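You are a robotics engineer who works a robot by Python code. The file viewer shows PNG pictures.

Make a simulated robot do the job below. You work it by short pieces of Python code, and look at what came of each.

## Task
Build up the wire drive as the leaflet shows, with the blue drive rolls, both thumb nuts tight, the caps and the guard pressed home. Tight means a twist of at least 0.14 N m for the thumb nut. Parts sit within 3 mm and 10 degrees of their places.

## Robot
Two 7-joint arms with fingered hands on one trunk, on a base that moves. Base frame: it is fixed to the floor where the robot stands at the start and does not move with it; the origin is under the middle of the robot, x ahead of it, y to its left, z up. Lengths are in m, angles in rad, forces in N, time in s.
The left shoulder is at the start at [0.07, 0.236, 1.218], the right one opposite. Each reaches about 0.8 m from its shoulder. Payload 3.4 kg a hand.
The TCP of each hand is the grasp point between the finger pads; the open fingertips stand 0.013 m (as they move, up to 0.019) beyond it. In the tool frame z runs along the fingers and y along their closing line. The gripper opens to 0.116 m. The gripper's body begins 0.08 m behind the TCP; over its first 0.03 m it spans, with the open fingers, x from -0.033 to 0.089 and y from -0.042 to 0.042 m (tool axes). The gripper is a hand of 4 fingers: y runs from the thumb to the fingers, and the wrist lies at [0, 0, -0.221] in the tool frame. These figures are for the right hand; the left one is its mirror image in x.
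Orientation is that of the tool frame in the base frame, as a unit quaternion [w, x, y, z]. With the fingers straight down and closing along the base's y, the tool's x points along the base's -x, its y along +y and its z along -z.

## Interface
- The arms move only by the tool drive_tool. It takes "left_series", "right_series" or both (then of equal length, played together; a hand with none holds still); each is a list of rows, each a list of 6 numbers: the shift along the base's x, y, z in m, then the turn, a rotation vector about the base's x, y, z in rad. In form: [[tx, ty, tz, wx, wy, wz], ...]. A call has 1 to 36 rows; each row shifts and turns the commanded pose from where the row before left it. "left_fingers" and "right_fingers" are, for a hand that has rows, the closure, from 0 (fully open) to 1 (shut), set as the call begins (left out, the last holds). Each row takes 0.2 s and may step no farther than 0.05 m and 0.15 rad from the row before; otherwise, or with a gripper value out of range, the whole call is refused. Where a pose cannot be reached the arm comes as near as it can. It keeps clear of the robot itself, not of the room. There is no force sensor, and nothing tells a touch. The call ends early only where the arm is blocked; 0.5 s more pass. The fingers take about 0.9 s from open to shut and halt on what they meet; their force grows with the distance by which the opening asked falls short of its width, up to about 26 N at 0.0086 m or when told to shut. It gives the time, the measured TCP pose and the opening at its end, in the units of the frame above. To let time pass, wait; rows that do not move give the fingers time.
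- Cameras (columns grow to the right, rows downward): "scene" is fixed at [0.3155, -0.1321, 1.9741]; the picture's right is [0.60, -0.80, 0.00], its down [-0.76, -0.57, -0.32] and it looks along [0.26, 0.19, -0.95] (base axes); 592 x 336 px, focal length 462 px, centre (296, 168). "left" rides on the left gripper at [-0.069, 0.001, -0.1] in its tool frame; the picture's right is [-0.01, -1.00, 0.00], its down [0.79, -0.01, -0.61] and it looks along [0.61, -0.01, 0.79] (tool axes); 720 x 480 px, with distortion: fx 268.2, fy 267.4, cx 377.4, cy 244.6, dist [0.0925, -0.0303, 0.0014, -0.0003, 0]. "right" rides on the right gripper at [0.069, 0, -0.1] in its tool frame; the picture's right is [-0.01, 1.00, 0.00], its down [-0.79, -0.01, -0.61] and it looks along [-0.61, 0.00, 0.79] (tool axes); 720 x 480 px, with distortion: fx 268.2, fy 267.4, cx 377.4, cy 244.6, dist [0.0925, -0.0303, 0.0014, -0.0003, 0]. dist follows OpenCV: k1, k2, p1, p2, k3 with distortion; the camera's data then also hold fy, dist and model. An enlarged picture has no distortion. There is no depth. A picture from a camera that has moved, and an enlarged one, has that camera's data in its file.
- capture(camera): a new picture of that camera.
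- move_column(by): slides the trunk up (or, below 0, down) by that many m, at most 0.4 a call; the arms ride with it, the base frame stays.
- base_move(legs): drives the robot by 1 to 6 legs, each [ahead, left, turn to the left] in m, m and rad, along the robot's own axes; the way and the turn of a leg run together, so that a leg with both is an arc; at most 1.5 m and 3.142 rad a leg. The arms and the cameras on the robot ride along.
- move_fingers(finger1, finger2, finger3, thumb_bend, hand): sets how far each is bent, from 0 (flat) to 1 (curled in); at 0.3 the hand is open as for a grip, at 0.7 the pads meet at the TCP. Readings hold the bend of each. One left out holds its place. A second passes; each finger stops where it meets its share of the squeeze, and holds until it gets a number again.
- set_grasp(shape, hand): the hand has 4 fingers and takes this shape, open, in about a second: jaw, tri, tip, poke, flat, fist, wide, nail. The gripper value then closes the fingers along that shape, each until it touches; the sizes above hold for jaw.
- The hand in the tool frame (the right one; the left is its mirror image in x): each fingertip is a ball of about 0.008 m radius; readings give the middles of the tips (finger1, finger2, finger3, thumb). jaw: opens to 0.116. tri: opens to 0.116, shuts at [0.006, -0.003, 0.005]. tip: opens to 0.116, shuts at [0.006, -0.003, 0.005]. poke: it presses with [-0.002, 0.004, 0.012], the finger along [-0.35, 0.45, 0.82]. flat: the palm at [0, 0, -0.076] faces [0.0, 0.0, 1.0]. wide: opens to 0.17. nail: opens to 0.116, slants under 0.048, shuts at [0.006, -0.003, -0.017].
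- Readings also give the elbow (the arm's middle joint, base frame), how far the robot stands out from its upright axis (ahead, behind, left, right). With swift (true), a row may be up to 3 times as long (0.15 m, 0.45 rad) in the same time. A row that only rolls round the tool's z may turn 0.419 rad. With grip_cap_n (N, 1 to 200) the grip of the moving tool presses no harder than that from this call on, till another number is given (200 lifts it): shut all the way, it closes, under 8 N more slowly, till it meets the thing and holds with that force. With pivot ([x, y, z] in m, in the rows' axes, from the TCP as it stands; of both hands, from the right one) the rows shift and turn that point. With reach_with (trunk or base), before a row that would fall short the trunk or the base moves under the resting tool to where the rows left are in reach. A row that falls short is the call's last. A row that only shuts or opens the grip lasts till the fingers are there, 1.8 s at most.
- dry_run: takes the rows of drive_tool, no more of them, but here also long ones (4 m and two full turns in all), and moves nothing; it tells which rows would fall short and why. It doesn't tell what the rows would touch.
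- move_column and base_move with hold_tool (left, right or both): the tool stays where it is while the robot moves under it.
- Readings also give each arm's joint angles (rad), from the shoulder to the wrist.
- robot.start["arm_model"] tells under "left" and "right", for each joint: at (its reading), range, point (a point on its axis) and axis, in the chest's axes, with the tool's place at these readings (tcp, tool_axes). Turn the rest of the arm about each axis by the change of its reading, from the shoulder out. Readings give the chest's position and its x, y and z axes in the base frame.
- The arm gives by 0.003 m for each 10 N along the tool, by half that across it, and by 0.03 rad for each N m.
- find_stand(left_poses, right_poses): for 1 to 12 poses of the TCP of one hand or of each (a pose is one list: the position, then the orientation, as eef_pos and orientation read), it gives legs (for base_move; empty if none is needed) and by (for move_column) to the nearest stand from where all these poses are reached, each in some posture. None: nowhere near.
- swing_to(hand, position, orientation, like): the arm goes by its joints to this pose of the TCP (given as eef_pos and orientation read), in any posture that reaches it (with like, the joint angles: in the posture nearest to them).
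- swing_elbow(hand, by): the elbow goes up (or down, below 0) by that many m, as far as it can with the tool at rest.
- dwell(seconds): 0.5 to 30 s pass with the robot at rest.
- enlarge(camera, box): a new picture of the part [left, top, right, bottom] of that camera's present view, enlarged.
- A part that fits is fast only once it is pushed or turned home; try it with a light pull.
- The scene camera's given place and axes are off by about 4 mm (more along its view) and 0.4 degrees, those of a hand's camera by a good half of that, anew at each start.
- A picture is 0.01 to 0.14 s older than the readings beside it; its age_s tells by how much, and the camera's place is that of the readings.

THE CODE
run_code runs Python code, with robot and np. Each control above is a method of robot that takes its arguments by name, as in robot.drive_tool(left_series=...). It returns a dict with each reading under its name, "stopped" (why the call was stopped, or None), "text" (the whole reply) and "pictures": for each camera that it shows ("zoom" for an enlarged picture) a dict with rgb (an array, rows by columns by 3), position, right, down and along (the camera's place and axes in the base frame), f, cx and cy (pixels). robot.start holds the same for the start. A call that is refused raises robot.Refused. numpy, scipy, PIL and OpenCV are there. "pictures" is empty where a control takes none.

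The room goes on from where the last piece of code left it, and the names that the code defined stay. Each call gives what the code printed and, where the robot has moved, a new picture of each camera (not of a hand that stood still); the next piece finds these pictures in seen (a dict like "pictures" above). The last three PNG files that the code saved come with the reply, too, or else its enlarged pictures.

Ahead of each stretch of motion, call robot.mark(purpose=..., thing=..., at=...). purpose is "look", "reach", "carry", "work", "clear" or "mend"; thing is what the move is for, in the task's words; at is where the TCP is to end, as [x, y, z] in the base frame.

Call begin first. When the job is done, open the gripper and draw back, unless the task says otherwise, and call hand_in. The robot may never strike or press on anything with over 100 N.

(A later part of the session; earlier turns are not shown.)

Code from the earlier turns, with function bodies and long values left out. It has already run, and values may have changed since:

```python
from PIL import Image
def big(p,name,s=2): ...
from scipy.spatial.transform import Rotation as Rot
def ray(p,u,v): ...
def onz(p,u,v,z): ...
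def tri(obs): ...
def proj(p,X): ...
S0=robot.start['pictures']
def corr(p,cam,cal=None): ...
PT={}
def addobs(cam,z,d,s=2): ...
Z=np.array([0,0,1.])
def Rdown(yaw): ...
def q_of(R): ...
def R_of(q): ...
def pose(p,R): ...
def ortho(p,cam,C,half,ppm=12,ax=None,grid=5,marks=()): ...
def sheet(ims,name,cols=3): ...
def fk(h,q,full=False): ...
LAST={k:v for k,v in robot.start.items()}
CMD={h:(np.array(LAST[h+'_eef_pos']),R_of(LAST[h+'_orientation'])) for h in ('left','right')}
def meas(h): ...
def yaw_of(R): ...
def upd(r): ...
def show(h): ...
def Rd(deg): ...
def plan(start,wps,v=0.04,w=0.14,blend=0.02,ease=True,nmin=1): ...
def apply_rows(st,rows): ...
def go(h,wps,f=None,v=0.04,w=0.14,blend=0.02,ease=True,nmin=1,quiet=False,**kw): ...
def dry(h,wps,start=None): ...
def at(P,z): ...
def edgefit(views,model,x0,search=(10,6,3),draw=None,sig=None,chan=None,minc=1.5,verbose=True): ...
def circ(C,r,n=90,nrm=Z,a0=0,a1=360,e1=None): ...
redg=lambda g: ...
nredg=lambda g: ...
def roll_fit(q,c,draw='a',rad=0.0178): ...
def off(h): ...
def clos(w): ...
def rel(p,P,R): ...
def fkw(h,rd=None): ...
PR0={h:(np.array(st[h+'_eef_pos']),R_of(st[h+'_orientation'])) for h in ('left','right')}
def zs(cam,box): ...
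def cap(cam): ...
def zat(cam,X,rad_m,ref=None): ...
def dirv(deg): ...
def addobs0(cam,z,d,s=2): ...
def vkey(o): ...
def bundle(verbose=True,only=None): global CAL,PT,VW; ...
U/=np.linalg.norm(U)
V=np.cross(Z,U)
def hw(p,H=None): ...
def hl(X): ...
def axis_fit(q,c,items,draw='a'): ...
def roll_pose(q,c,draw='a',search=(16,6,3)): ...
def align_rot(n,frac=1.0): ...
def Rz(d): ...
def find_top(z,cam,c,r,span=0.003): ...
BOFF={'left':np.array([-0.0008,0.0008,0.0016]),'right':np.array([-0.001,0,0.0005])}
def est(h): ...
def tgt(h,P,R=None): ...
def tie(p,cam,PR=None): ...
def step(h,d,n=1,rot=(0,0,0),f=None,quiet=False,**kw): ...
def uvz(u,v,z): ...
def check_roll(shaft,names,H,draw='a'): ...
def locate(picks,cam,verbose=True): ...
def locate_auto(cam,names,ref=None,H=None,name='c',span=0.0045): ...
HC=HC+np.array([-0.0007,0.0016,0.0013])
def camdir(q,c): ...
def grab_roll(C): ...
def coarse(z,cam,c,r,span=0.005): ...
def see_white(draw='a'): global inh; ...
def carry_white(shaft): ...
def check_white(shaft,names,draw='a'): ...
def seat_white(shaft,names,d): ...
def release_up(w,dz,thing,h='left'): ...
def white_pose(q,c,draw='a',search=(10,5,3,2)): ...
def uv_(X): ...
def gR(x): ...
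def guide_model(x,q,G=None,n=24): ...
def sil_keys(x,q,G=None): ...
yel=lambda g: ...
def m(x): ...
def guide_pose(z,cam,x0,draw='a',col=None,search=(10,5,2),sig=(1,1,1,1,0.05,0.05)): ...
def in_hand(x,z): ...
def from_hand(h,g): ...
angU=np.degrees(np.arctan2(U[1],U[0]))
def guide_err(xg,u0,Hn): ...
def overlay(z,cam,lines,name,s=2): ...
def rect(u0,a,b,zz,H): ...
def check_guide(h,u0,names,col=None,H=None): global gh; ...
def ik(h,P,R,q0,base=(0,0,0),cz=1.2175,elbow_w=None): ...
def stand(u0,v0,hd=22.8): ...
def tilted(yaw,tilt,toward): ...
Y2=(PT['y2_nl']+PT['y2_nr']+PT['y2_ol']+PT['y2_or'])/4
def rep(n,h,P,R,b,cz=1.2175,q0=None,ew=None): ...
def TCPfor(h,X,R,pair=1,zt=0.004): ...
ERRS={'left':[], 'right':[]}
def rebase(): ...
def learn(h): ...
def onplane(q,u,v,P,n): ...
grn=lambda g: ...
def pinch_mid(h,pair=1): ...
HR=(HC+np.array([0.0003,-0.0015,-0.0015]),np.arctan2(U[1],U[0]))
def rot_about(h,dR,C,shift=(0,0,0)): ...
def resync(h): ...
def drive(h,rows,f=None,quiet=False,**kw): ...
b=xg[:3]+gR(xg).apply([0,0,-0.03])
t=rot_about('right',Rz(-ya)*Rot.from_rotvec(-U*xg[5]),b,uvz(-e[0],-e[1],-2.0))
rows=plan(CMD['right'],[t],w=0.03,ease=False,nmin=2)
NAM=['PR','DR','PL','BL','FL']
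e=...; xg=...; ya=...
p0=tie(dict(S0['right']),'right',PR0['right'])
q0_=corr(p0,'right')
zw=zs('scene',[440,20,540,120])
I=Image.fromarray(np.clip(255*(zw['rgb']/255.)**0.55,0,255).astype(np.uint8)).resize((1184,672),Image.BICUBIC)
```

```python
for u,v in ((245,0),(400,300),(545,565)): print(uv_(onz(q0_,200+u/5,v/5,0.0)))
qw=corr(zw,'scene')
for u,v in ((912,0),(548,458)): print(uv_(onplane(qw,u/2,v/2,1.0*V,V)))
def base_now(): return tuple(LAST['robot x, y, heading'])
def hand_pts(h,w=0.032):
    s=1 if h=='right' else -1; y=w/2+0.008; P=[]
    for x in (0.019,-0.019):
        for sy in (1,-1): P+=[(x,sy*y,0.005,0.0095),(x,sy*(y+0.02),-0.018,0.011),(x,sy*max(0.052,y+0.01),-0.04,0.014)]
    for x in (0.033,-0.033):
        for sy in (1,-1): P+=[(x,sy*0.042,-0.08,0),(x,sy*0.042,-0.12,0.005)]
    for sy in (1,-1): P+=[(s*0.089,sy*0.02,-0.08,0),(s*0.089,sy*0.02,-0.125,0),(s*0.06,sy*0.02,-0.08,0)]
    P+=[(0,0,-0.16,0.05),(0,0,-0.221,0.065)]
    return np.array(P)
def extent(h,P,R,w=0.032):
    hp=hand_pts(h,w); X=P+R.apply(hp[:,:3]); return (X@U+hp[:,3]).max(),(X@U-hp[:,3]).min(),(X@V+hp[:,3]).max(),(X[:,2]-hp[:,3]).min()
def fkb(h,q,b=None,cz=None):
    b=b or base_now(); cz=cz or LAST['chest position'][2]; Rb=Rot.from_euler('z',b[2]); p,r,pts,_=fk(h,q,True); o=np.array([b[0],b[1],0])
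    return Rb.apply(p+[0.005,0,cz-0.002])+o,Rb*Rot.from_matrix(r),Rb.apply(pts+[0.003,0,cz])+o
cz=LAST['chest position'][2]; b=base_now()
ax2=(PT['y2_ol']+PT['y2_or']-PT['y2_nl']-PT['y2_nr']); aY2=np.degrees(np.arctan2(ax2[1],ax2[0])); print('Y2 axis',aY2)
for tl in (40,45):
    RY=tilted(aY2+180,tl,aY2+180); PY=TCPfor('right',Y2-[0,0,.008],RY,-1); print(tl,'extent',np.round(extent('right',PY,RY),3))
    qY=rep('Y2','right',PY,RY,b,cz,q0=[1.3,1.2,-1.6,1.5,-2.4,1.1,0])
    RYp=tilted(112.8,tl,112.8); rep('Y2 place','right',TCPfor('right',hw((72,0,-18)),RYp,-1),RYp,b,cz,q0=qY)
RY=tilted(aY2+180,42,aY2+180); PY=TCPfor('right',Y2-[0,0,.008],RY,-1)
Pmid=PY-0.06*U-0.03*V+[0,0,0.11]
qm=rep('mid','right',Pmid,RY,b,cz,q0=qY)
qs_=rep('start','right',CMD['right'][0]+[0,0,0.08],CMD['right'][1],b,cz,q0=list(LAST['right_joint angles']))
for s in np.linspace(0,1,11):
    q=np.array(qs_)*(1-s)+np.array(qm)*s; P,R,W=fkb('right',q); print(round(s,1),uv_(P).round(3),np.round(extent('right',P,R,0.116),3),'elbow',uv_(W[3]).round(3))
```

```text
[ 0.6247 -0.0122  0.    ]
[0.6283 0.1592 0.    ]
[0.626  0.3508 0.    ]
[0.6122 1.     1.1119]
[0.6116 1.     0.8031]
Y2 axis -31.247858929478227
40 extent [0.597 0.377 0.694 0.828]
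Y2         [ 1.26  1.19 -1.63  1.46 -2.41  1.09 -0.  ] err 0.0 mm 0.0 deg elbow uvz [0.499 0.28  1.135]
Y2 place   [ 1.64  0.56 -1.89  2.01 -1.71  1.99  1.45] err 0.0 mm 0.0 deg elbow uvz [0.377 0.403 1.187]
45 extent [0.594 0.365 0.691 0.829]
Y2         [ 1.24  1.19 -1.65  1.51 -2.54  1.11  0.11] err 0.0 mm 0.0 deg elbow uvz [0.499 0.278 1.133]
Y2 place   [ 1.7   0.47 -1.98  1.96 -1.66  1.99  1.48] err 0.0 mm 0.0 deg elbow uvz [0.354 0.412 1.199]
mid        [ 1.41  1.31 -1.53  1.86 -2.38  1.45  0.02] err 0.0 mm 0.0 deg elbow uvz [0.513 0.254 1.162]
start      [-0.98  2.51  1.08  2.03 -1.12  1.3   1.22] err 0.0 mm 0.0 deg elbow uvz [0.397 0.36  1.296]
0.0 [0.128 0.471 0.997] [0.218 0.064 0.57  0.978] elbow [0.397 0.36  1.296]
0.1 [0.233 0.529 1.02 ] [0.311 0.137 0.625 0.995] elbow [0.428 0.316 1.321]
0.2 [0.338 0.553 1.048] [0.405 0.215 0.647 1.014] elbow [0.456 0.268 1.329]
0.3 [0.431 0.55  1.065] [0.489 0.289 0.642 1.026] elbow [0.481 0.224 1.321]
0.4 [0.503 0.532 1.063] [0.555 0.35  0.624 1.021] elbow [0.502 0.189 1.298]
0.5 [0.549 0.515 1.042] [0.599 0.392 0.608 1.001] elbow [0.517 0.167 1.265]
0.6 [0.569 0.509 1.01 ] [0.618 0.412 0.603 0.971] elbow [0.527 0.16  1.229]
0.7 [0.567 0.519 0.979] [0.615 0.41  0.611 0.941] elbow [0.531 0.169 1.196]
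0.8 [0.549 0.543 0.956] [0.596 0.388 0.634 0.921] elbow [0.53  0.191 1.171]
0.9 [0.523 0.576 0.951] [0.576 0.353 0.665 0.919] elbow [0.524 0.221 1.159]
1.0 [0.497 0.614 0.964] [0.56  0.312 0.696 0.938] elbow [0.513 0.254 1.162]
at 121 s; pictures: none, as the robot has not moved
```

```python
TL=30
RY=tilted(aY2+180,TL,aY2+180); PY=TCPfor('right',Y2-[0,0,.008],RY,-1); print('extent',np.round(extent('right',PY,RY),3))
qY=rep('Y2','right',PY,RY,b,cz,q0=[1.3,1.2,-1.6,1.5,-2.4,1.1,0])
RYp=tilted(112.8,TL,112.8); rep('Y2 place','right',TCPfor('right',hw((72,0,-18)),RYp,-1),RYp,b,cz,q0=qY)
for uu,vv,zz in ((0.42,0.6,0.99),(0.38,0.58,1.0),(0.34,0.56,1.0)):
    Pmid=uu*U+vv*V+zz*Z; qm=rep('mid','right',Pmid,RY,b,cz,q0=qY); E=[]
    for s in np.linspace(0,1,21):
        q=np.array(qs_)*(1-s)+np.array(qm)*s; P,R,W=fkb('right',q); E.append([*extent('right',P,R,0.116),W[3]@U])
    E=np.array(E); print('  max u',E[:,0].max().round(3),'max v',E[:,2].max().round(3),'min z',E[:,3].min().round(3),'elbow u',E[:,4].max().round(3))
```

```text
extent [0.602 0.405 0.7   0.828]
Y2         [ 1.27  1.15 -1.58  1.32 -2.15  1.09 -0.24] err 0.0 mm 0.0 deg elbow uvz [0.494 0.289 1.137]
Y2 place   [ 1.48  0.73 -1.66  2.09 -1.8   1.99  1.36] err 0.0 mm 0.0 deg elbow uvz [0.415 0.379 1.155]
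mid        [ 1.5   1.21 -1.47  1.89 -2.11  1.64  0.03] err 0.0 mm 0.0 deg elbow uvz [0.502 0.281 1.171]
  max u 0.587 max v 0.685 min z 0.939 elbow u 0.531
mid        [ 1.52  1.17 -1.46  2.01 -2.08  1.74  0.15] err 0.0 mm 0.0 deg elbow uvz [0.497 0.29  1.173]
  max u 0.563 max v 0.665 min z 0.946 elbow u 0.531
mid        [ 1.53  1.11 -1.47  2.1  -2.05  1.81  0.29] err 0.0 mm 0.0 deg elbow uvz [0.489 0.304 1.173]
  max u 0.543 max v 0.645 min z 0.945 elbow u 0.531
at 121 s; pictures: none, as the robot has not moved
```

```python
for tl in (25,30):
  print('tilt',tl,'extent at pick',np.round(extent('right',TCPfor('right',Y2-[0,0,.008],tilted(aY2+180,tl,aY2+180),-1),tilted(aY2+180,tl,aY2+180)),3))
  RYp=tilted(112.8,tl,112.8)
  for dz in (0,0.05):
    for ew in (1.15,1.22,1.28):
        rep('z+%.2f'%dz,'right',TCPfor('right',hw((72,0,-18+dz*1000)),RYp,-1),RYp,b,cz,q0=[1.6,0.7,-1.8,2.0,-1.7,1.8,1.4],ew=ew-cz)
```

```text
tilt 25 extent at pick [0.61  0.42  0.703 0.828]
z+0.00     [ 1.45  0.8  -1.61  2.12 -1.81  1.94  1.32] err 0.0 mm 0.0 deg elbow uvz [0.431 0.367 1.151]
z+0.00     [ 1.82  0.74 -1.99  2.12 -1.63  1.69  1.36] err 0.0 mm 0.0 deg elbow uvz [0.419 0.373 1.219]
z+0.00     [ 2.09  0.6  -2.27  2.12 -1.48  1.46  1.36] err 0.0 mm 0.0 deg elbow uvz [0.392 0.372 1.278]
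z+0.05     [ 1.59  0.8  -1.59  2.14 -1.66  1.99  1.32] err 0.0 mm 0.0 deg elbow uvz [0.432 0.368 1.181]
z+0.05     [ 1.8   0.78 -1.8   2.14 -1.57  1.85  1.33] err 0.0 mm 0.0 deg elbow uvz [0.429 0.366 1.22 ]
z+0.05     [ 2.1   0.69 -2.11  2.14 -1.43  1.63  1.31] err 0.0 mm 0.0 deg elbow uvz [0.411 0.359 1.279]
tilt 30 extent at pick [0.602 0.405 0.7   0.828]
z+0.00     [ 1.48  0.73 -1.66  2.09 -1.8   1.99  1.36] err 0.0 mm 0.0 deg elbow uvz [0.415 0.379 1.155]
z+0.00     [ 1.8   0.66 -1.99  2.09 -1.63  1.76  1.4 ] err 0.0 mm 0.0 deg elbow uvz [0.402 0.385 1.219]
z+0.00     [ 2.06  0.52 -2.26  2.09 -1.47  1.52  1.4 ] err 0.0 mm 0.0 deg elbow uvz [0.373 0.383 1.278]
z+0.05     [ 1.69  0.73 -1.71  2.11 -1.63  1.99  1.36] err 0.0 mm 0.0 deg elbow uvz [0.416 0.379 1.2  ]
z+0.05     [ 1.79  0.71 -1.81  2.11 -1.58  1.92  1.37] err 0.0 mm 0.0 deg elbow uvz [0.413 0.378 1.22 ]
z+0.05     [ 2.07  0.62 -2.1   2.11 -1.43  1.7   1.35] err 0.0 mm 0.0 deg elbow uvz [0.394 0.371 1.279]
at 121 s; pictures: none, as the robot has not moved
```

```python
robot.mark(purpose='clear',thing='green wire guide',at=[float(v) for v in CMD['right'][0]+[0,0,0.08]])
r=upd(robot.move_fingers(finger1=0.58,thumb_bend=0.62,hand='right'))
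drive('right',[[0,0,0.005,0,0,0],[0,0,0.012,0,0,0],[0,0,0.02,0,0,0],[0,0,0.025,0,0,0],[0,0,0.02,0,0,0]],quiet=True)
robot.mark(purpose='reach',thing='second yellow wire guide',at=[float(v) for v in PY])
Pmid=0.38*U+0.58*V+1.0*Z; qm=rep('mid','right',Pmid,RY,b,cz,q0=qY,ew=1.2-cz)
r=upd(robot.swing_to(hand='right',position=[float(v) for v in Pmid],orientation=q_of(RY),like=[float(v) for v in qm]))
CMD['right']=(Pmid,RY); ERRS['right']=[]; learn('right'); show('right'); print(LAST['chest position'])
t=tgt('right',PY+[0,0,0.04],RY)
dry('right',[(t[0]+[0,0,0.04]-0.01*U,RY),t,tgt('right',PY,RY)]);
```

```text
mid        [ 1.77  1.17 -1.74  2.01 -2.01  1.66  0.19] err 0.0 mm 0.0 deg elbow uvz [0.497 0.289 1.198]
t 128.1 right P [ 0.6831 -0.1262  1.    ] yaw 148.9 err mm [ 1.1323 -0.8205  0.    ] rot deg [-0.02  0.17  0.13] w 0.0315 stopped None
   q [1.487, 1.171, -1.424, 1.997, -2.089, 1.737, 0.138] elbow [0.4551, -0.3449, 1.1694]
   tips [[0.0192, 0.0268, 0.0041], [-0.0189, 0.0661, 0.0049], [-0.0191, -0.0661, 0.0044], [0.0188, -0.0193, 0.0052]] bend [0.57, 0.3, 0.3, 0.62]
[0.0858, 0.0144, 1.1771]
every row is in reach
right fingertips at the last pose, as now bent (base frame): [[0.813, -0.297, 0.857], [0.765, -0.314, 0.838], [0.833, -0.201, 0.838], [0.838, -0.257, 0.857]]
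at 128 s; pictures: scene, right
```

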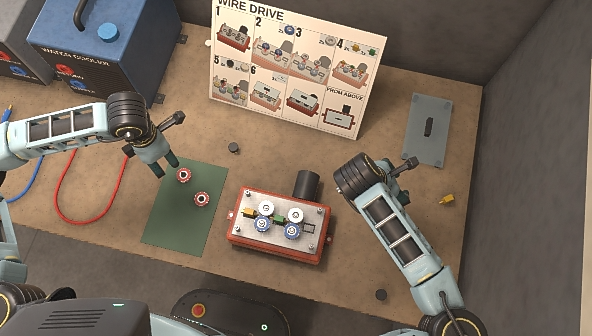

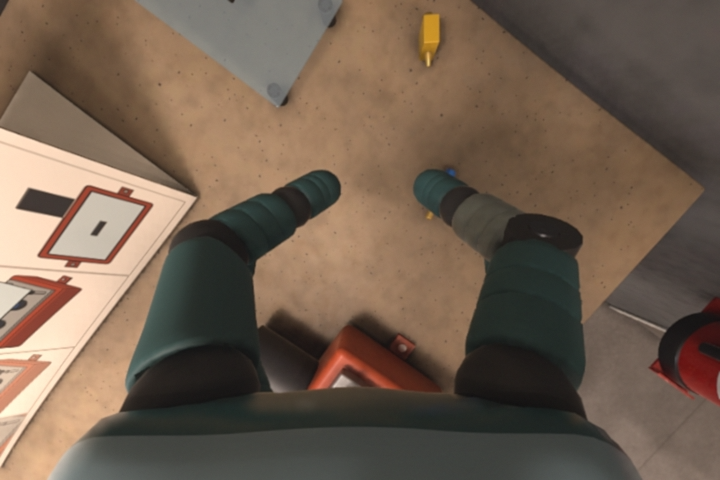

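```python
pr=cap('right'); zy=zat('right',Y2-[0,0,0.012],0.035,pr)
q=corr(zy,'right'); big(zy,'b',1.5)
xg=guide_pose(zy,'right',np.r_[Y2[:2],0.8475,np.radians(aY2),0,0],search=(30,14,6,2),sig=(1,1,0.001,1,1e-4,1e-4)); print((xg[:3]-Y2)*1000)
```

```text
edgefit n 134 inl 134 med 0.09
guide top [ 0.8017 -0.2603  0.8449] yaw,pitch,roll [-28.93  -0.     0.  ]
[ 1.9468 -2.5408 -1.8007]
at 128 s; pictures: b.png, a.png
```

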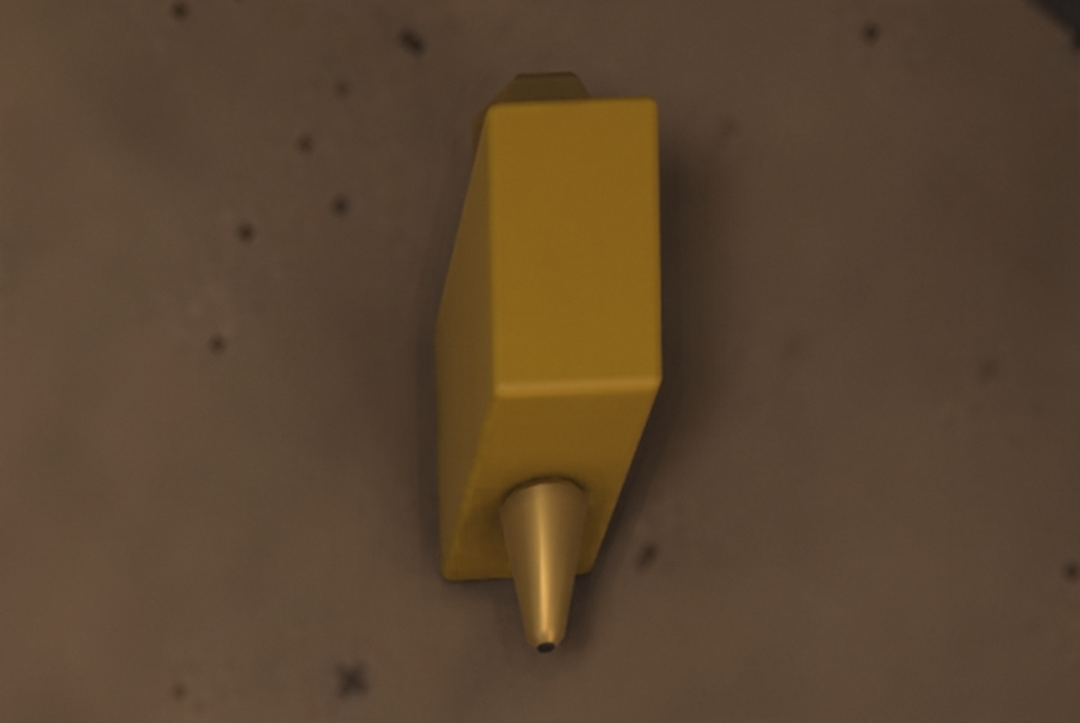

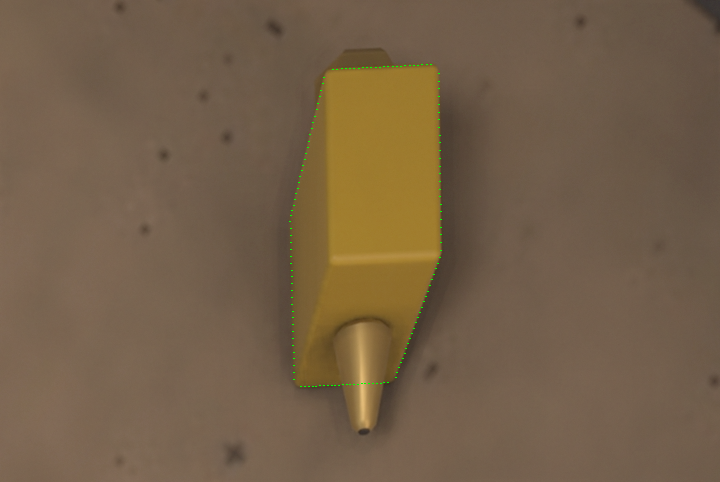

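```python
Y2=xg[:3].copy(); aY2=np.degrees(xg[3]); RY=tilted(aY2+180,TL,aY2+180); PY=TCPfor('right',Y2-[0,0,.0085],RY,-1)
t=tgt('right',PY+[0,0,0.032],RY)
go('right',[(t[0]+[0,0,0.04]-0.012*U,RY),t],f=clos(0.032),v=0.03,blend=0.025); learn('right')
pr=cap('right'); zy=zat('right',Y2-[0,0,0.012],0.03,pr)
xg=guide_pose(zy,'right',np.r_[Y2,np.radians(aY2),0,0],search=(30,14,6,2),sig=(1,1,0.002,1,1e-4,1e-4)); print((xg[:3]-Y2)*1000)
```

```text
t 131.2 right P [ 0.8117 -0.2666  0.8813] yaw 151.0 err mm [-1.4794 -0.1772 -0.0806] rot deg [-0.    0.06 -0.1 ] w 0.0324 stopped None
   q [1.262, 1.194, -1.477, 1.361, -2.149, 1.143, -0.326] elbow [0.4493, -0.3507, 1.1408]
   tips [[0.0194, 0.0239, 0.0055], [-0.0186, 0.0242, 0.0049], [-0.0183, -0.0234, 0.0049], [0.0183, -0.0234, 0.0039]] bend [0.59, 0.59, 0.59, 0.58]
edgefit n 143 inl 132 med 0.14
guide top [ 0.8    -0.2565  0.8474] yaw,pitch,roll [-29.09  -0.    -0.  ]
[-1.7009  3.7116  2.4618]
at 131 s; pictures: scene, right, a.png
```

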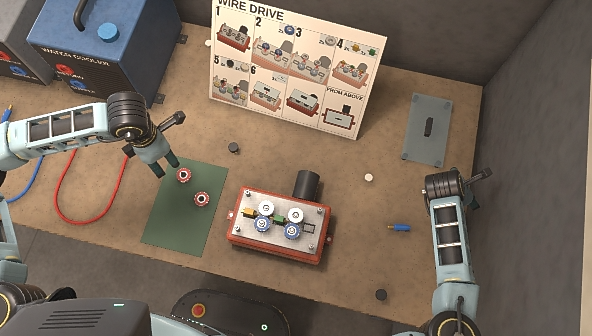

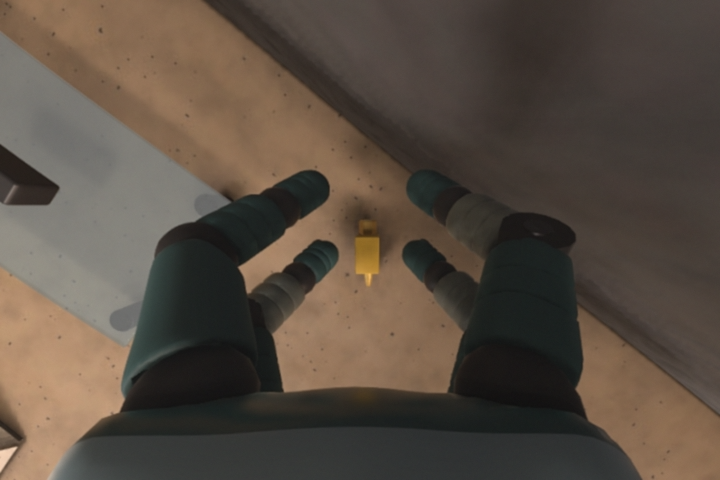

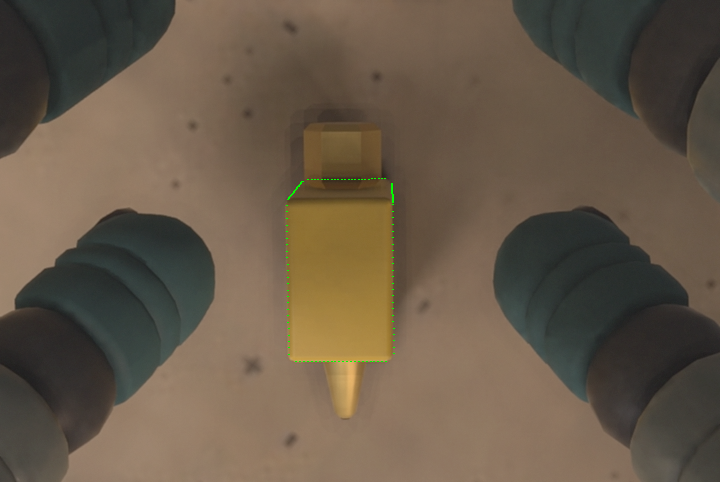

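```python
Y2=xg[:3].copy(); PY=TCPfor('right',Y2-[0,0,.0085],RY,-1)
go('right',[tgt('right',PY,RY)],v=0.01,quiet=True)
drive('right',[[0]*6],f=clos(0.006),grip_cap_n=15)
pr=cap('right'); zy=zat('right',Y2-[0,0,0.012],0.03,pr); big(zy,'b',1.5)
xg=guide_pose(zy,'right',np.r_[Y2,np.radians(aY2),0,0],search=(20,10,5,2),sig=(1,1,0.002,1,0.02,0.02)); gh=in_hand(xg,zy); print(gh[0]*1000)
```

```text
t 137.6 right P [ 0.8122 -0.2626  0.8498] yaw 151.0 err mm [-0.5843  0.4328 -2.0828] rot deg [-0.    0.06 -0.1 ] w 0.0111 stopped None
   q [1.21, 1.152, -1.494, 1.316, -2.173, 1.084, -0.29] elbow [0.454, -0.341, 1.1309]
   tips [[0.0187, 0.0033, 0.0009], [-0.0194, 0.012, 0.004], [-0.019, -0.0117, 0.0037], [0.0186, -0.0066, 0.0017]] bend [0.73, 0.67, 0.67, 0.68]
edgefit n 142 inl 135 med 0.15
guide top [ 0.7998 -0.256   0.8495] yaw,pitch,roll [-29.21  -0.41  -0.04]
[-14.072   -0.4185  -5.3703]
at 138 s; pictures: scene, right, b.png, a.png
```

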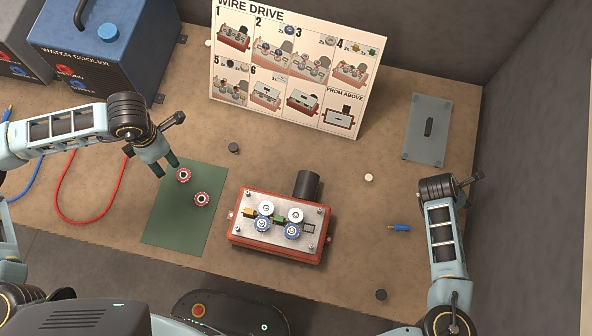

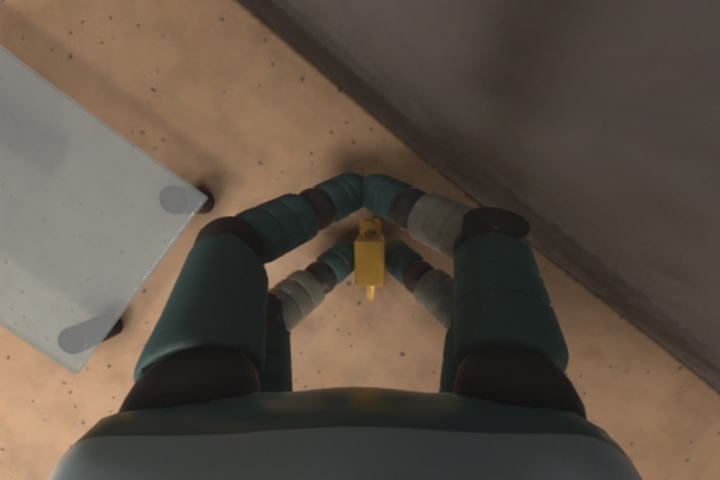

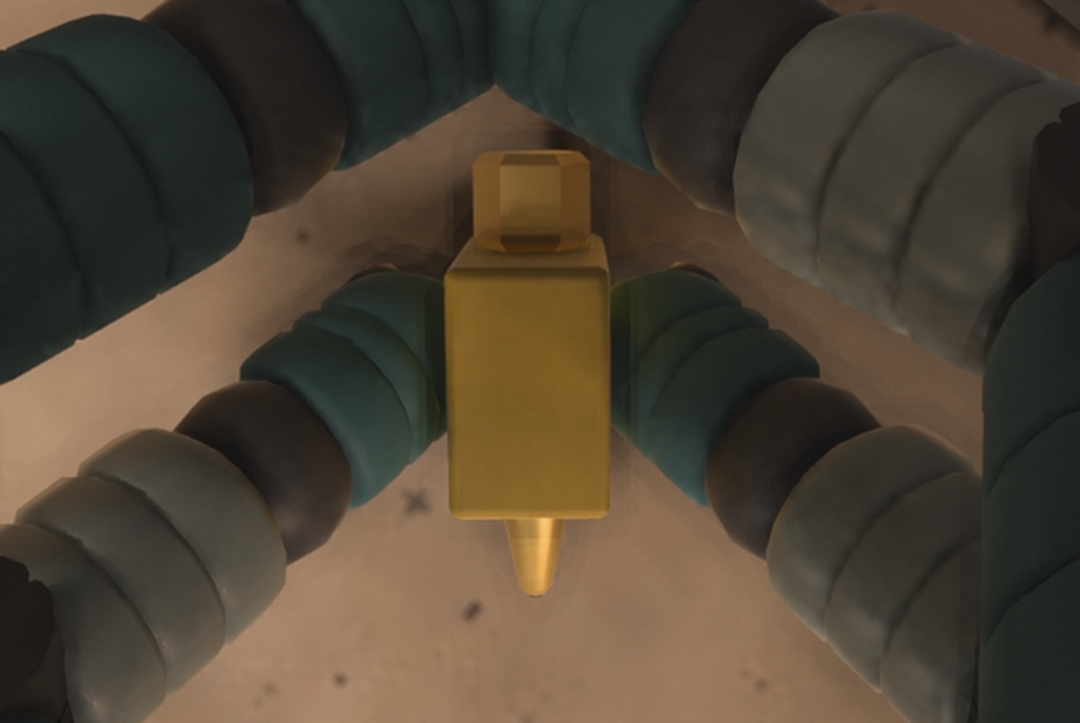

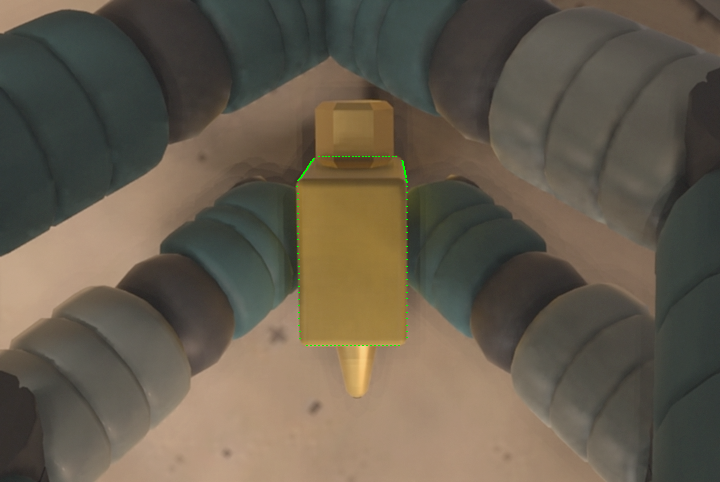

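```python
Rn=Rz(angU-np.degrees(xg[3]))*CMD['right'][1]
HR=(HC+np.array([0.0008,-0.0005,0.0]),np.arctan2(U[1],U[0]))
top=hw((72,0,2.0),HR)
t=tgt('right',top-Rn.apply(gh[0]),Rn); P0,R0=CMD['right']
rows=plan(CMD['right'],[(P0+[0,0,0.012],R0)],v=0.012,ease=False)
rows+=plan(apply_rows(CMD['right'],rows),[(at(P0,0.93)-0.02*U,R0),(t[0]+[0,0,0.05]+0.06*U+0.01*V,Rn),(t[0]+[0,0,0.045],Rn),(t[0]+[0,0,0.016],Rn)],blend=0.02)
rows+=plan(apply_rows(CMD['right'],rows),[t],v=0.007,ease=False)
txt=robot.dry_run(right_series=rows+[[0,0,-0.013,0,0,0]])['text']; print(len(rows),txt)
if txt.startswith('every row'):
    robot.mark(purpose='carry',thing='second yellow wire guide',at=[float(v) for v in t[0]-[0,0,0.012]])
    drive('right',rows); learn('right')
    xg,Hn,e,ya,zg=check_guide('right',72,['PR','DR','PL','DL','BR','FR'],H=HR)
    overlay(zg,'right',[rect(72,14.4,10.4,-33.5,Hn),rect(72,11.4,7.4,-34.8,Hn)],'b')
```

```text
18 every row is in reach
right fingertips at the last pose, as now bent (base frame): [[0.525, -0.054, 0.933], [0.505, -0.028, 0.911], [0.527, -0.019, 0.911], [0.535, -0.05, 0.932]]
t 142.4 right P [ 0.5221 -0.0372  0.937 ] yaw 113.2 err mm [ 0.3897 -0.591  -0.2833] rot deg [-0.08  0.22  0.15] w 0.0111 stopped None
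   q [1.791, 0.686, -1.95, 2.094, -1.641, 1.796, 1.377] elbow [0.5089, -0.2307, 1.2168]
   tips [[0.0187, 0.0033, 0.0009], [-0.0194, 0.012, 0.004], [-0.019, -0.0117, 0.0037], [0.0186, -0.0066, 0.0017]] bend [0.73, 0.67, 0.68, 0.68]
edgefit n 142 inl 134 med 0.12
guide top [ 0.5162 -0.0231  0.9349] yaw,pitch,roll [-66.91  -0.25  -0.22]
in hand [-14.1629  -0.4822  -5.5767]
dropped DL
dropped BR
dropped FR
locate: dC [ 2.08 -1.37 -1.69] dang -1.12 tilt [-0.0005 -0.0025] res [0.44 0.38 0.29]
bottom minus frame top (u,v,z mm) [-1.239   0.6515  7.2418] yaw err 1.39
at 142 s; pictures: scene, right, a.png, c.png, b.png
```

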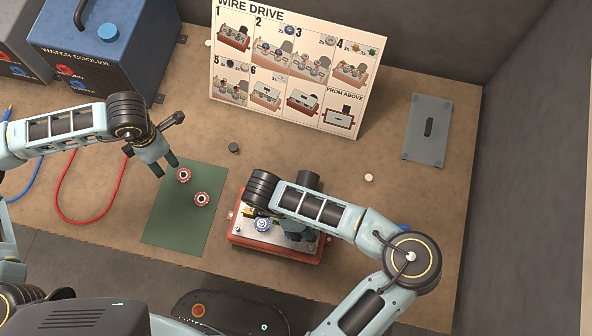

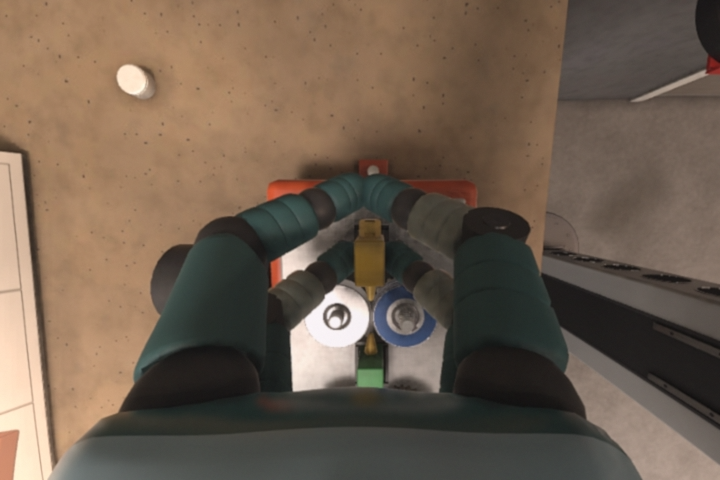

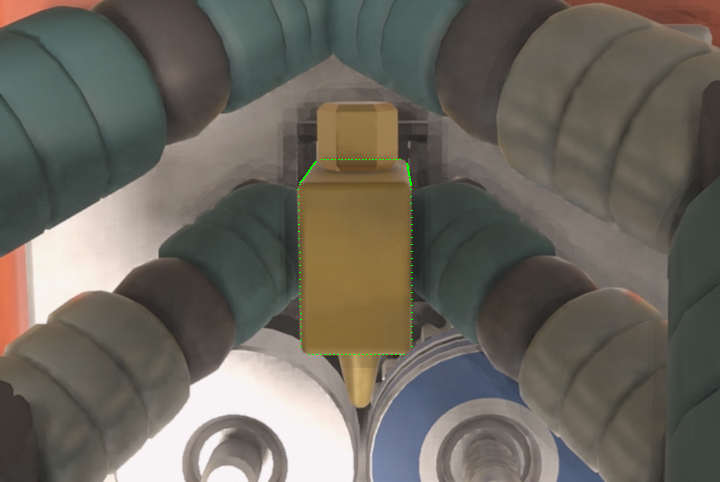

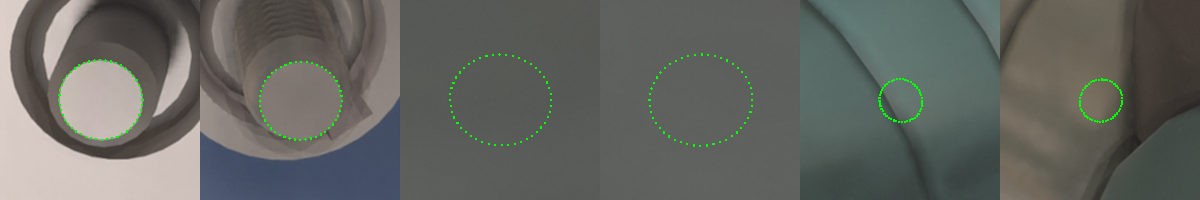

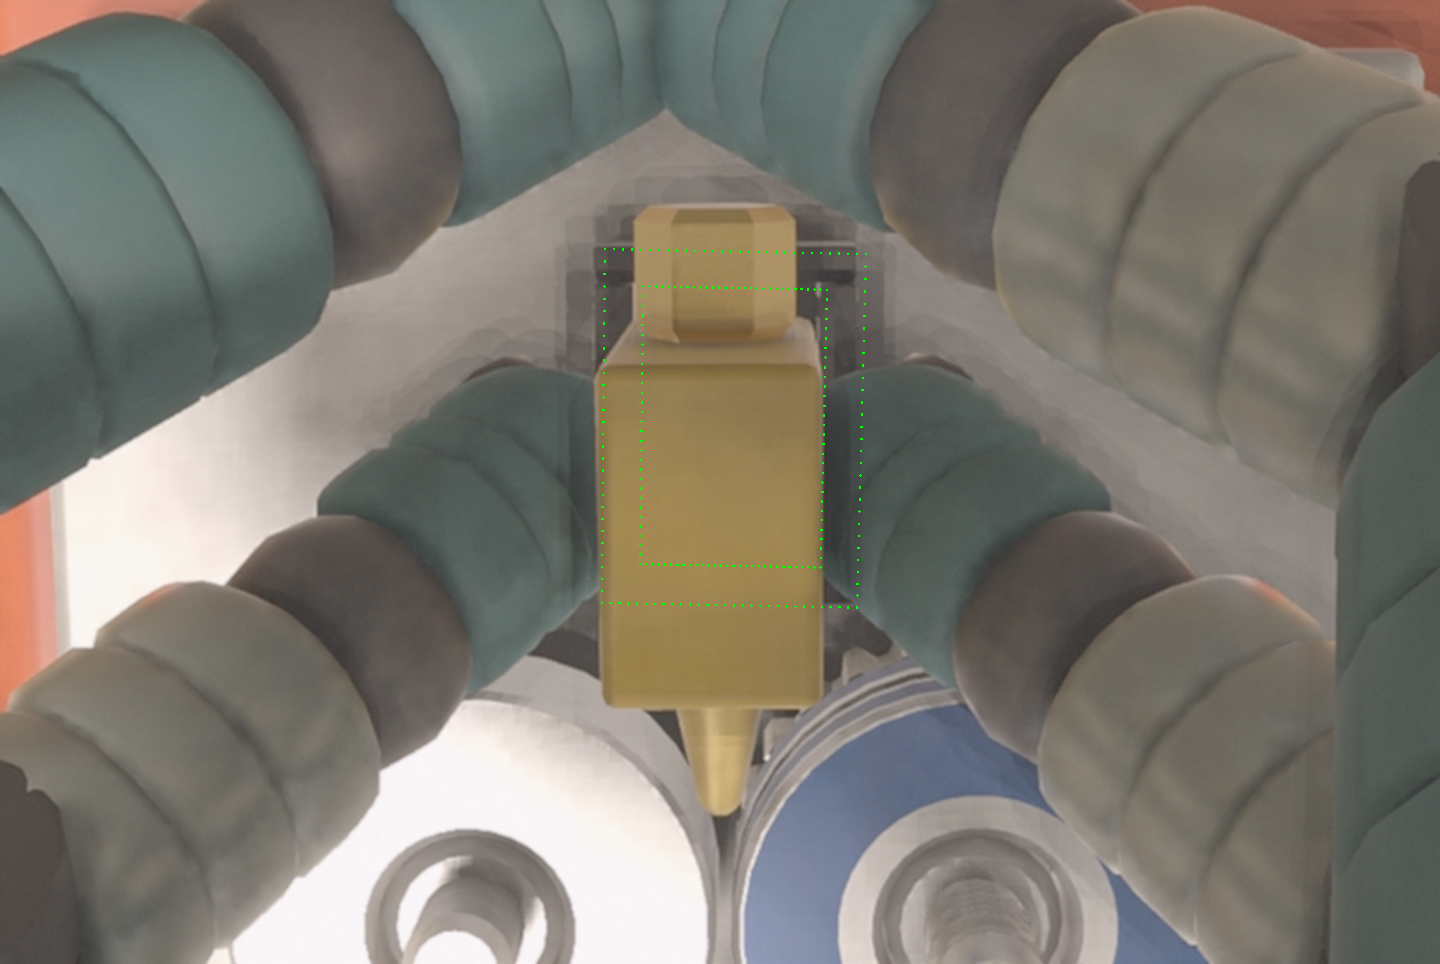

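```python
NAM=['PR','DR']
xg,Hn,e,ya,zg=check_guide('right',72,NAM,H=HR)
assert np.hypot(e[0],e[1])<2.5
drive('right',[[*uvz(-e[0],-e[1],-2.5),0,0,0],[0,0,(1.2-e[2]+2.5)/1000,0,0,0],[0,0,-0.002,0,0,0],[0,0,-0.0025,0,0,0]],quiet=True)
xg,Hn,e,ya,zg=check_guide('right',72,NAM,H=HR)
if e[2]<-1.8:
    step('right',uvz(0,0,-7.5-e[2]),2)
    xg,Hn,e,ya,zg=check_guide('right',72,NAM,H=HR)
overlay(zg,'right',[rect(72,14.4,10.4,-33.5,Hn),rect(72,11.4,7.4,-34.8,Hn)],'b')
```

```text
edgefit n 140 inl 137 med 0.12
guide top [ 0.5163 -0.0232  0.9349] yaw,pitch,roll [-66.9   -0.    -0.16]
in hand [-14.1061  -0.476   -5.5901]
locate: dC [ 1.38 -1.89 -1.04] dang 0.02 tilt [ 0. -0.] res [0. 0.]
bottom minus frame top (u,v,z mm) [-1.5435  0.103   6.6331] yaw err 0.27
edgefit n 142 inl 129 med 0.16
guide top [ 0.5168 -0.0246  0.9248] yaw,pitch,roll [-67.21  -0.02  -0.35]
in hand [-14.1992  -0.53    -5.4519]
locate: dC [ 0.63 -1.3  -0.44] dang 0.06 tilt [ 0.0001 -0.0001] res [0.02 0.02]
bottom minus frame top (u,v,z mm) [ 0.8351  0.3537 -4.074 ] yaw err -0.07
t 144.2 right P [ 0.5232 -0.038   0.9248] yaw 113.2 err mm [0.9862 0.0717 0.8758] rot deg [-0.08  0.22  0.15] w 0.0111 stopped None
   q [1.766, 0.686, -1.967, 2.087, -1.672, 1.775, 1.379] elbow [0.5089, -0.2284, 1.212]
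   tips [[0.0187, 0.0033, 0.0009], [-0.0194, 0.012, 0.004], [-0.019, -0.0117, 0.0037], [0.0186, -0.0066, 0.0017]] bend [0.73, 0.67, 0.68, 0.68]
edgefit n 141 inl 136 med 0.1
guide top [ 0.5167 -0.0245  0.9216] yaw,pitch,roll [-67.1    0.09  -0.24]
in hand [-14.1768  -0.465   -5.6436]
locate: dC [ 0.79 -1.43 -1.63] dang 0.04 tilt [ 0.0001 -0.0001] res [0.01 0.01]
bottom minus frame top (u,v,z mm) [ 0.5154  0.2893 -6.1255] yaw err 0.05
at 144 s; pictures: scene, right, a.png, c.png, b.png
```

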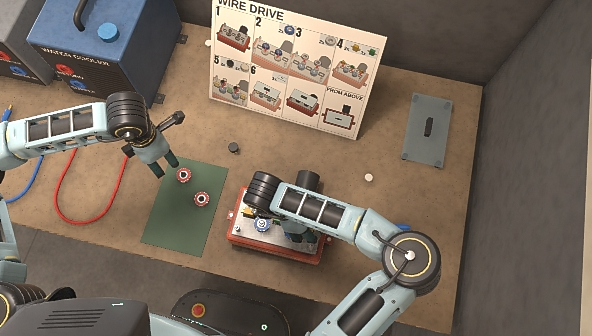

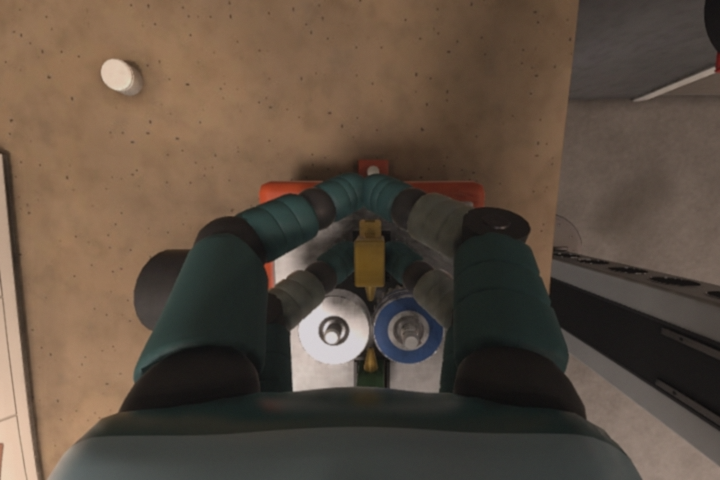

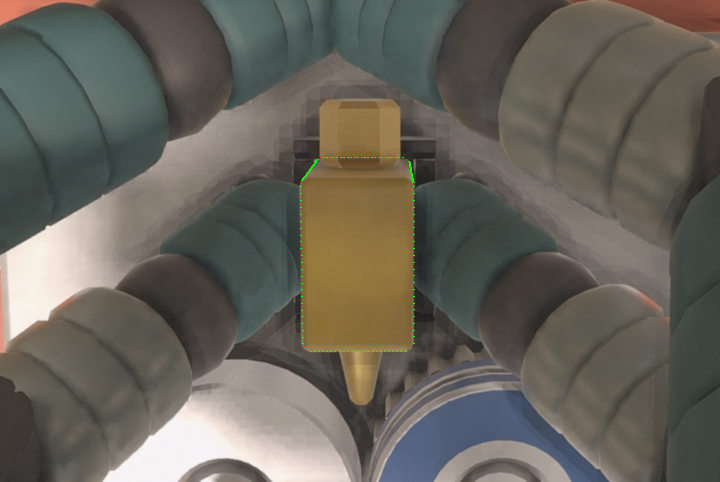

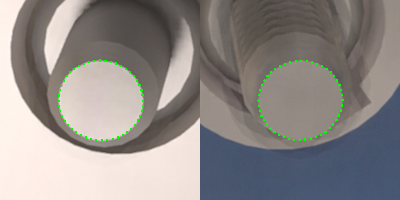

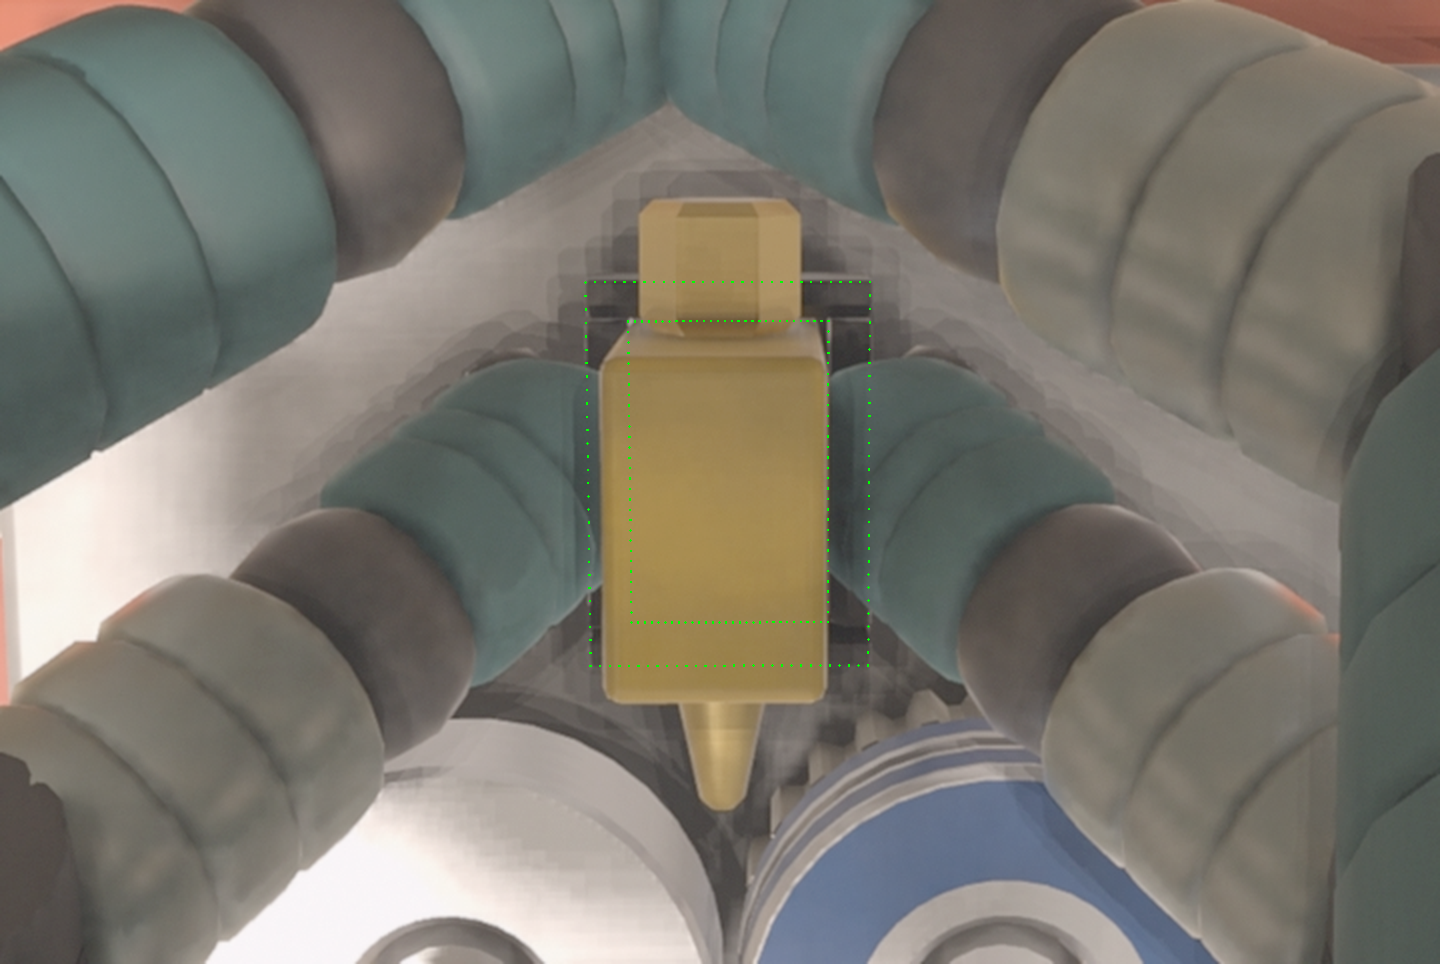

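```python
pl0=corr(tie(dict(S0['left']),'left',PR0['left']),'left')
for u,v in ((632,226),(665,275),(705,335)): print('extinguisher axis',uv_(onplane(pl0,u,v,0.545*U,U)).round(3))
b=base_now(); cz=LAST['chest position'][2]
def Rnut(h,yaw,tl=8): return tilted(yaw,tl,yaw+(180 if h=='right' else 0))
q=list(LAST['right_joint angles'])
for yaw in (200,230,260):
    R=Rnut('right',yaw); q=rep('N2 %d'%yaw,'right',TCPfor('right',PT['N2']-[0,0,.005],R),R,b,cz,q0=q)
for yaw in (300,350,365,300,200,100,40,25):
    R=Rnut('right',yaw); q=rep('DR %d'%yaw,'right',TCPfor('right',hw((36,-19,0)),R),R,b,cz,q0=q)
q=list(LAST['left_joint angles'])
for yaw in (0,60,100):
    R=Rnut('left',yaw); q=rep('N1 %d'%yaw,'left',TCPfor('left',PT['N1']-[0,0,.005],R),R,b,cz,q0=q)
for yaw in (150,175,185,90,0,-90,-150):
    R=Rnut('left',yaw); q=rep('DL %d'%yaw,'left',TCPfor('left',hw((-36,-19,0)),R),R,b,cz,q0=q)
```

```text
extinguisher axis [ 0.545 -0.066  0.609]
extinguisher axis [ 0.545 -0.141  0.734]
extinguisher axis [ 0.545 -0.217  0.863]
N2 200     [ 1.57  1.86 -1.98  2.26 -1.77  1.39 -1.08] err 0.0 mm 0.0 deg elbow uvz [0.527 0.105 1.165]
N2 230     [ 1.54  1.85 -1.95  2.28 -1.84  1.4  -1.56] err 0.0 mm 0.0 deg elbow uvz [0.528 0.107 1.167]
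N2 260     [ 1.51  1.86 -1.93  2.31 -1.92  1.37 -2.05] err 0.0 mm 0.0 deg elbow uvz [0.527 0.106 1.169]
DR 300     [ 1.66  0.93 -1.72  2.25 -1.63  1.61 -1.94] err 0.0 mm 0.0 deg elbow uvz [0.458 0.342 1.19 ]
DR 350     [ 1.68  0.97 -1.75  2.3  -1.71  1.51 -2.8 ] err 0.0 mm 0.0 deg elbow uvz [0.465 0.335 1.192]
DR 365     [ 2.18  0.82 -2.25  2.32 -1.57  1.17 -2.98] err 5.5 mm 1.3 deg elbow uvz [0.44  0.334 1.278]
DR 300     [ 2.22  0.76 -2.29  2.25 -1.4   1.24 -1.96] err 0.0 mm 0.0 deg elbow uvz [0.427 0.339 1.29 ]
DR 200     [ 2.36  0.67 -2.48  2.21 -1.07  1.03 -0.44] err 0.0 mm 0.0 deg elbow uvz [0.411 0.331 1.322]
DR 100     [ 2.44  0.69 -2.55  2.28 -1.19  0.81  1.36] err 0.0 mm 0.0 deg elbow uvz [0.418 0.317 1.329]
DR 40      [ 2.45  0.65 -2.55  2.31 -1.36  0.84  2.57] err 0.0 mm 0.0 deg elbow uvz [0.41  0.319 1.337]
DR 25      [ 2.46  0.63 -2.55  2.31 -1.37  0.86  2.85] err 0.0 mm 0.0 deg elbow uvz [0.405 0.32  1.34 ]
N1 0       [ 1.37  0.08 -1.62  0.87 -1.63  1.52 -1.18] err 0.0 mm 0.0 deg elbow uvz [-0.21   0.421  1.12 ]
N1 60      [ 1.34  0.13 -1.55  0.93 -1.61  1.44 -0.14] err 0.0 mm 0.0 deg elbow uvz [-0.224  0.419  1.113]
N1 100     [ 1.32  0.17 -1.53  1.   -1.66  1.36  0.59] err 0.0 mm 0.0 deg elbow uvz [-0.236  0.418  1.11 ]
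DL 150     [ 1.37  0.04 -1.45  1.68 -1.84  1.59  2.25] err 0.0 mm 0.0 deg elbow uvz [-0.2    0.422  1.127]
DL 175     [ 1.36  0.02 -1.44  1.68 -1.89  1.65  2.69] err 0.0 mm 0.0 deg elbow uvz [-0.195  0.421  1.123]
DL 185     [ 1.35  0.02 -1.44  1.67 -1.91  1.68  2.86] err 0.0 mm 0.0 deg elbow uvz [-0.193  0.42   1.121]
DL 90      [ 1.35  0.04 -1.42  1.65 -1.73  1.59  1.17] err 0.0 mm 0.0 deg elbow uvz [-0.2    0.421  1.121]
DL 0       [ 1.4  -0.02 -1.46  1.56 -1.61  1.74 -0.4 ] err 0.0 mm 0.0 deg elbow uvz [-0.184  0.422  1.133]
DL -90     [ 1.51 -0.03 -1.56  1.59 -1.68  1.71 -1.93] err 0.0 mm 0.0 deg elbow uvz [-0.18   0.424  1.16 ]
DL -150    [ 1.55  0.01 -1.6   1.66 -1.73  1.57 -2.94] err 0.0 mm 0.0 deg elbow uvz [-0.19   0.426  1.17 ]
at 144 s; pictures: none, as the robot has not moved
```

```python
release_up(0.028,0.045,'second yellow wire guide','right')
N2=np.array([0.5013,-0.2496,0.842])
RN=Rnut('right',230); PN=TCPfor('right',N2-[0,0,.005],RN)
robot.mark(purpose='reach',thing='thumb nut',at=[float(v) for v in PN])
P0,R0=CMD['right']; t=tgt('right',PN+[0,0,0.035],RN)
go('right',[(P0+[0,0,0.015]+0.04*U,tilted(125,24,125)),(at(t[0],0.94)-0.02*U,Rnut('right',222)),t],f=clos(0.040),blend=0.03); learn('right')
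pr=cap('right'); zn=zat('right',N2-[0,0,0.008],0.024,pr); big(zn,'a',2)
big(zat('scene',hw((0,0,-20)),0.065),'b',2)
```

```text
t 151.0 right P [ 0.4902 -0.2642  0.8789] yaw -130.1 err mm [ 0.6505 -1.1428  0.1733] rot deg [-0.05 -0.05 -0.05] w 0.04 stopped None
   q [1.894, 1.93, -2.129, 2.313, -1.833, 1.6, -1.609] elbow [0.2861, -0.4421, 1.1389]
   tips [[0.0191, 0.0281, 0.004], [-0.0195, 0.0278, 0.0056], [-0.0191, -0.0291, 0.0051], [0.0186, -0.0273, 0.0052]] bend [0.56, 0.56, 0.56, 0.56]
at 151 s; pictures: scene, right, a.png, b.png
```

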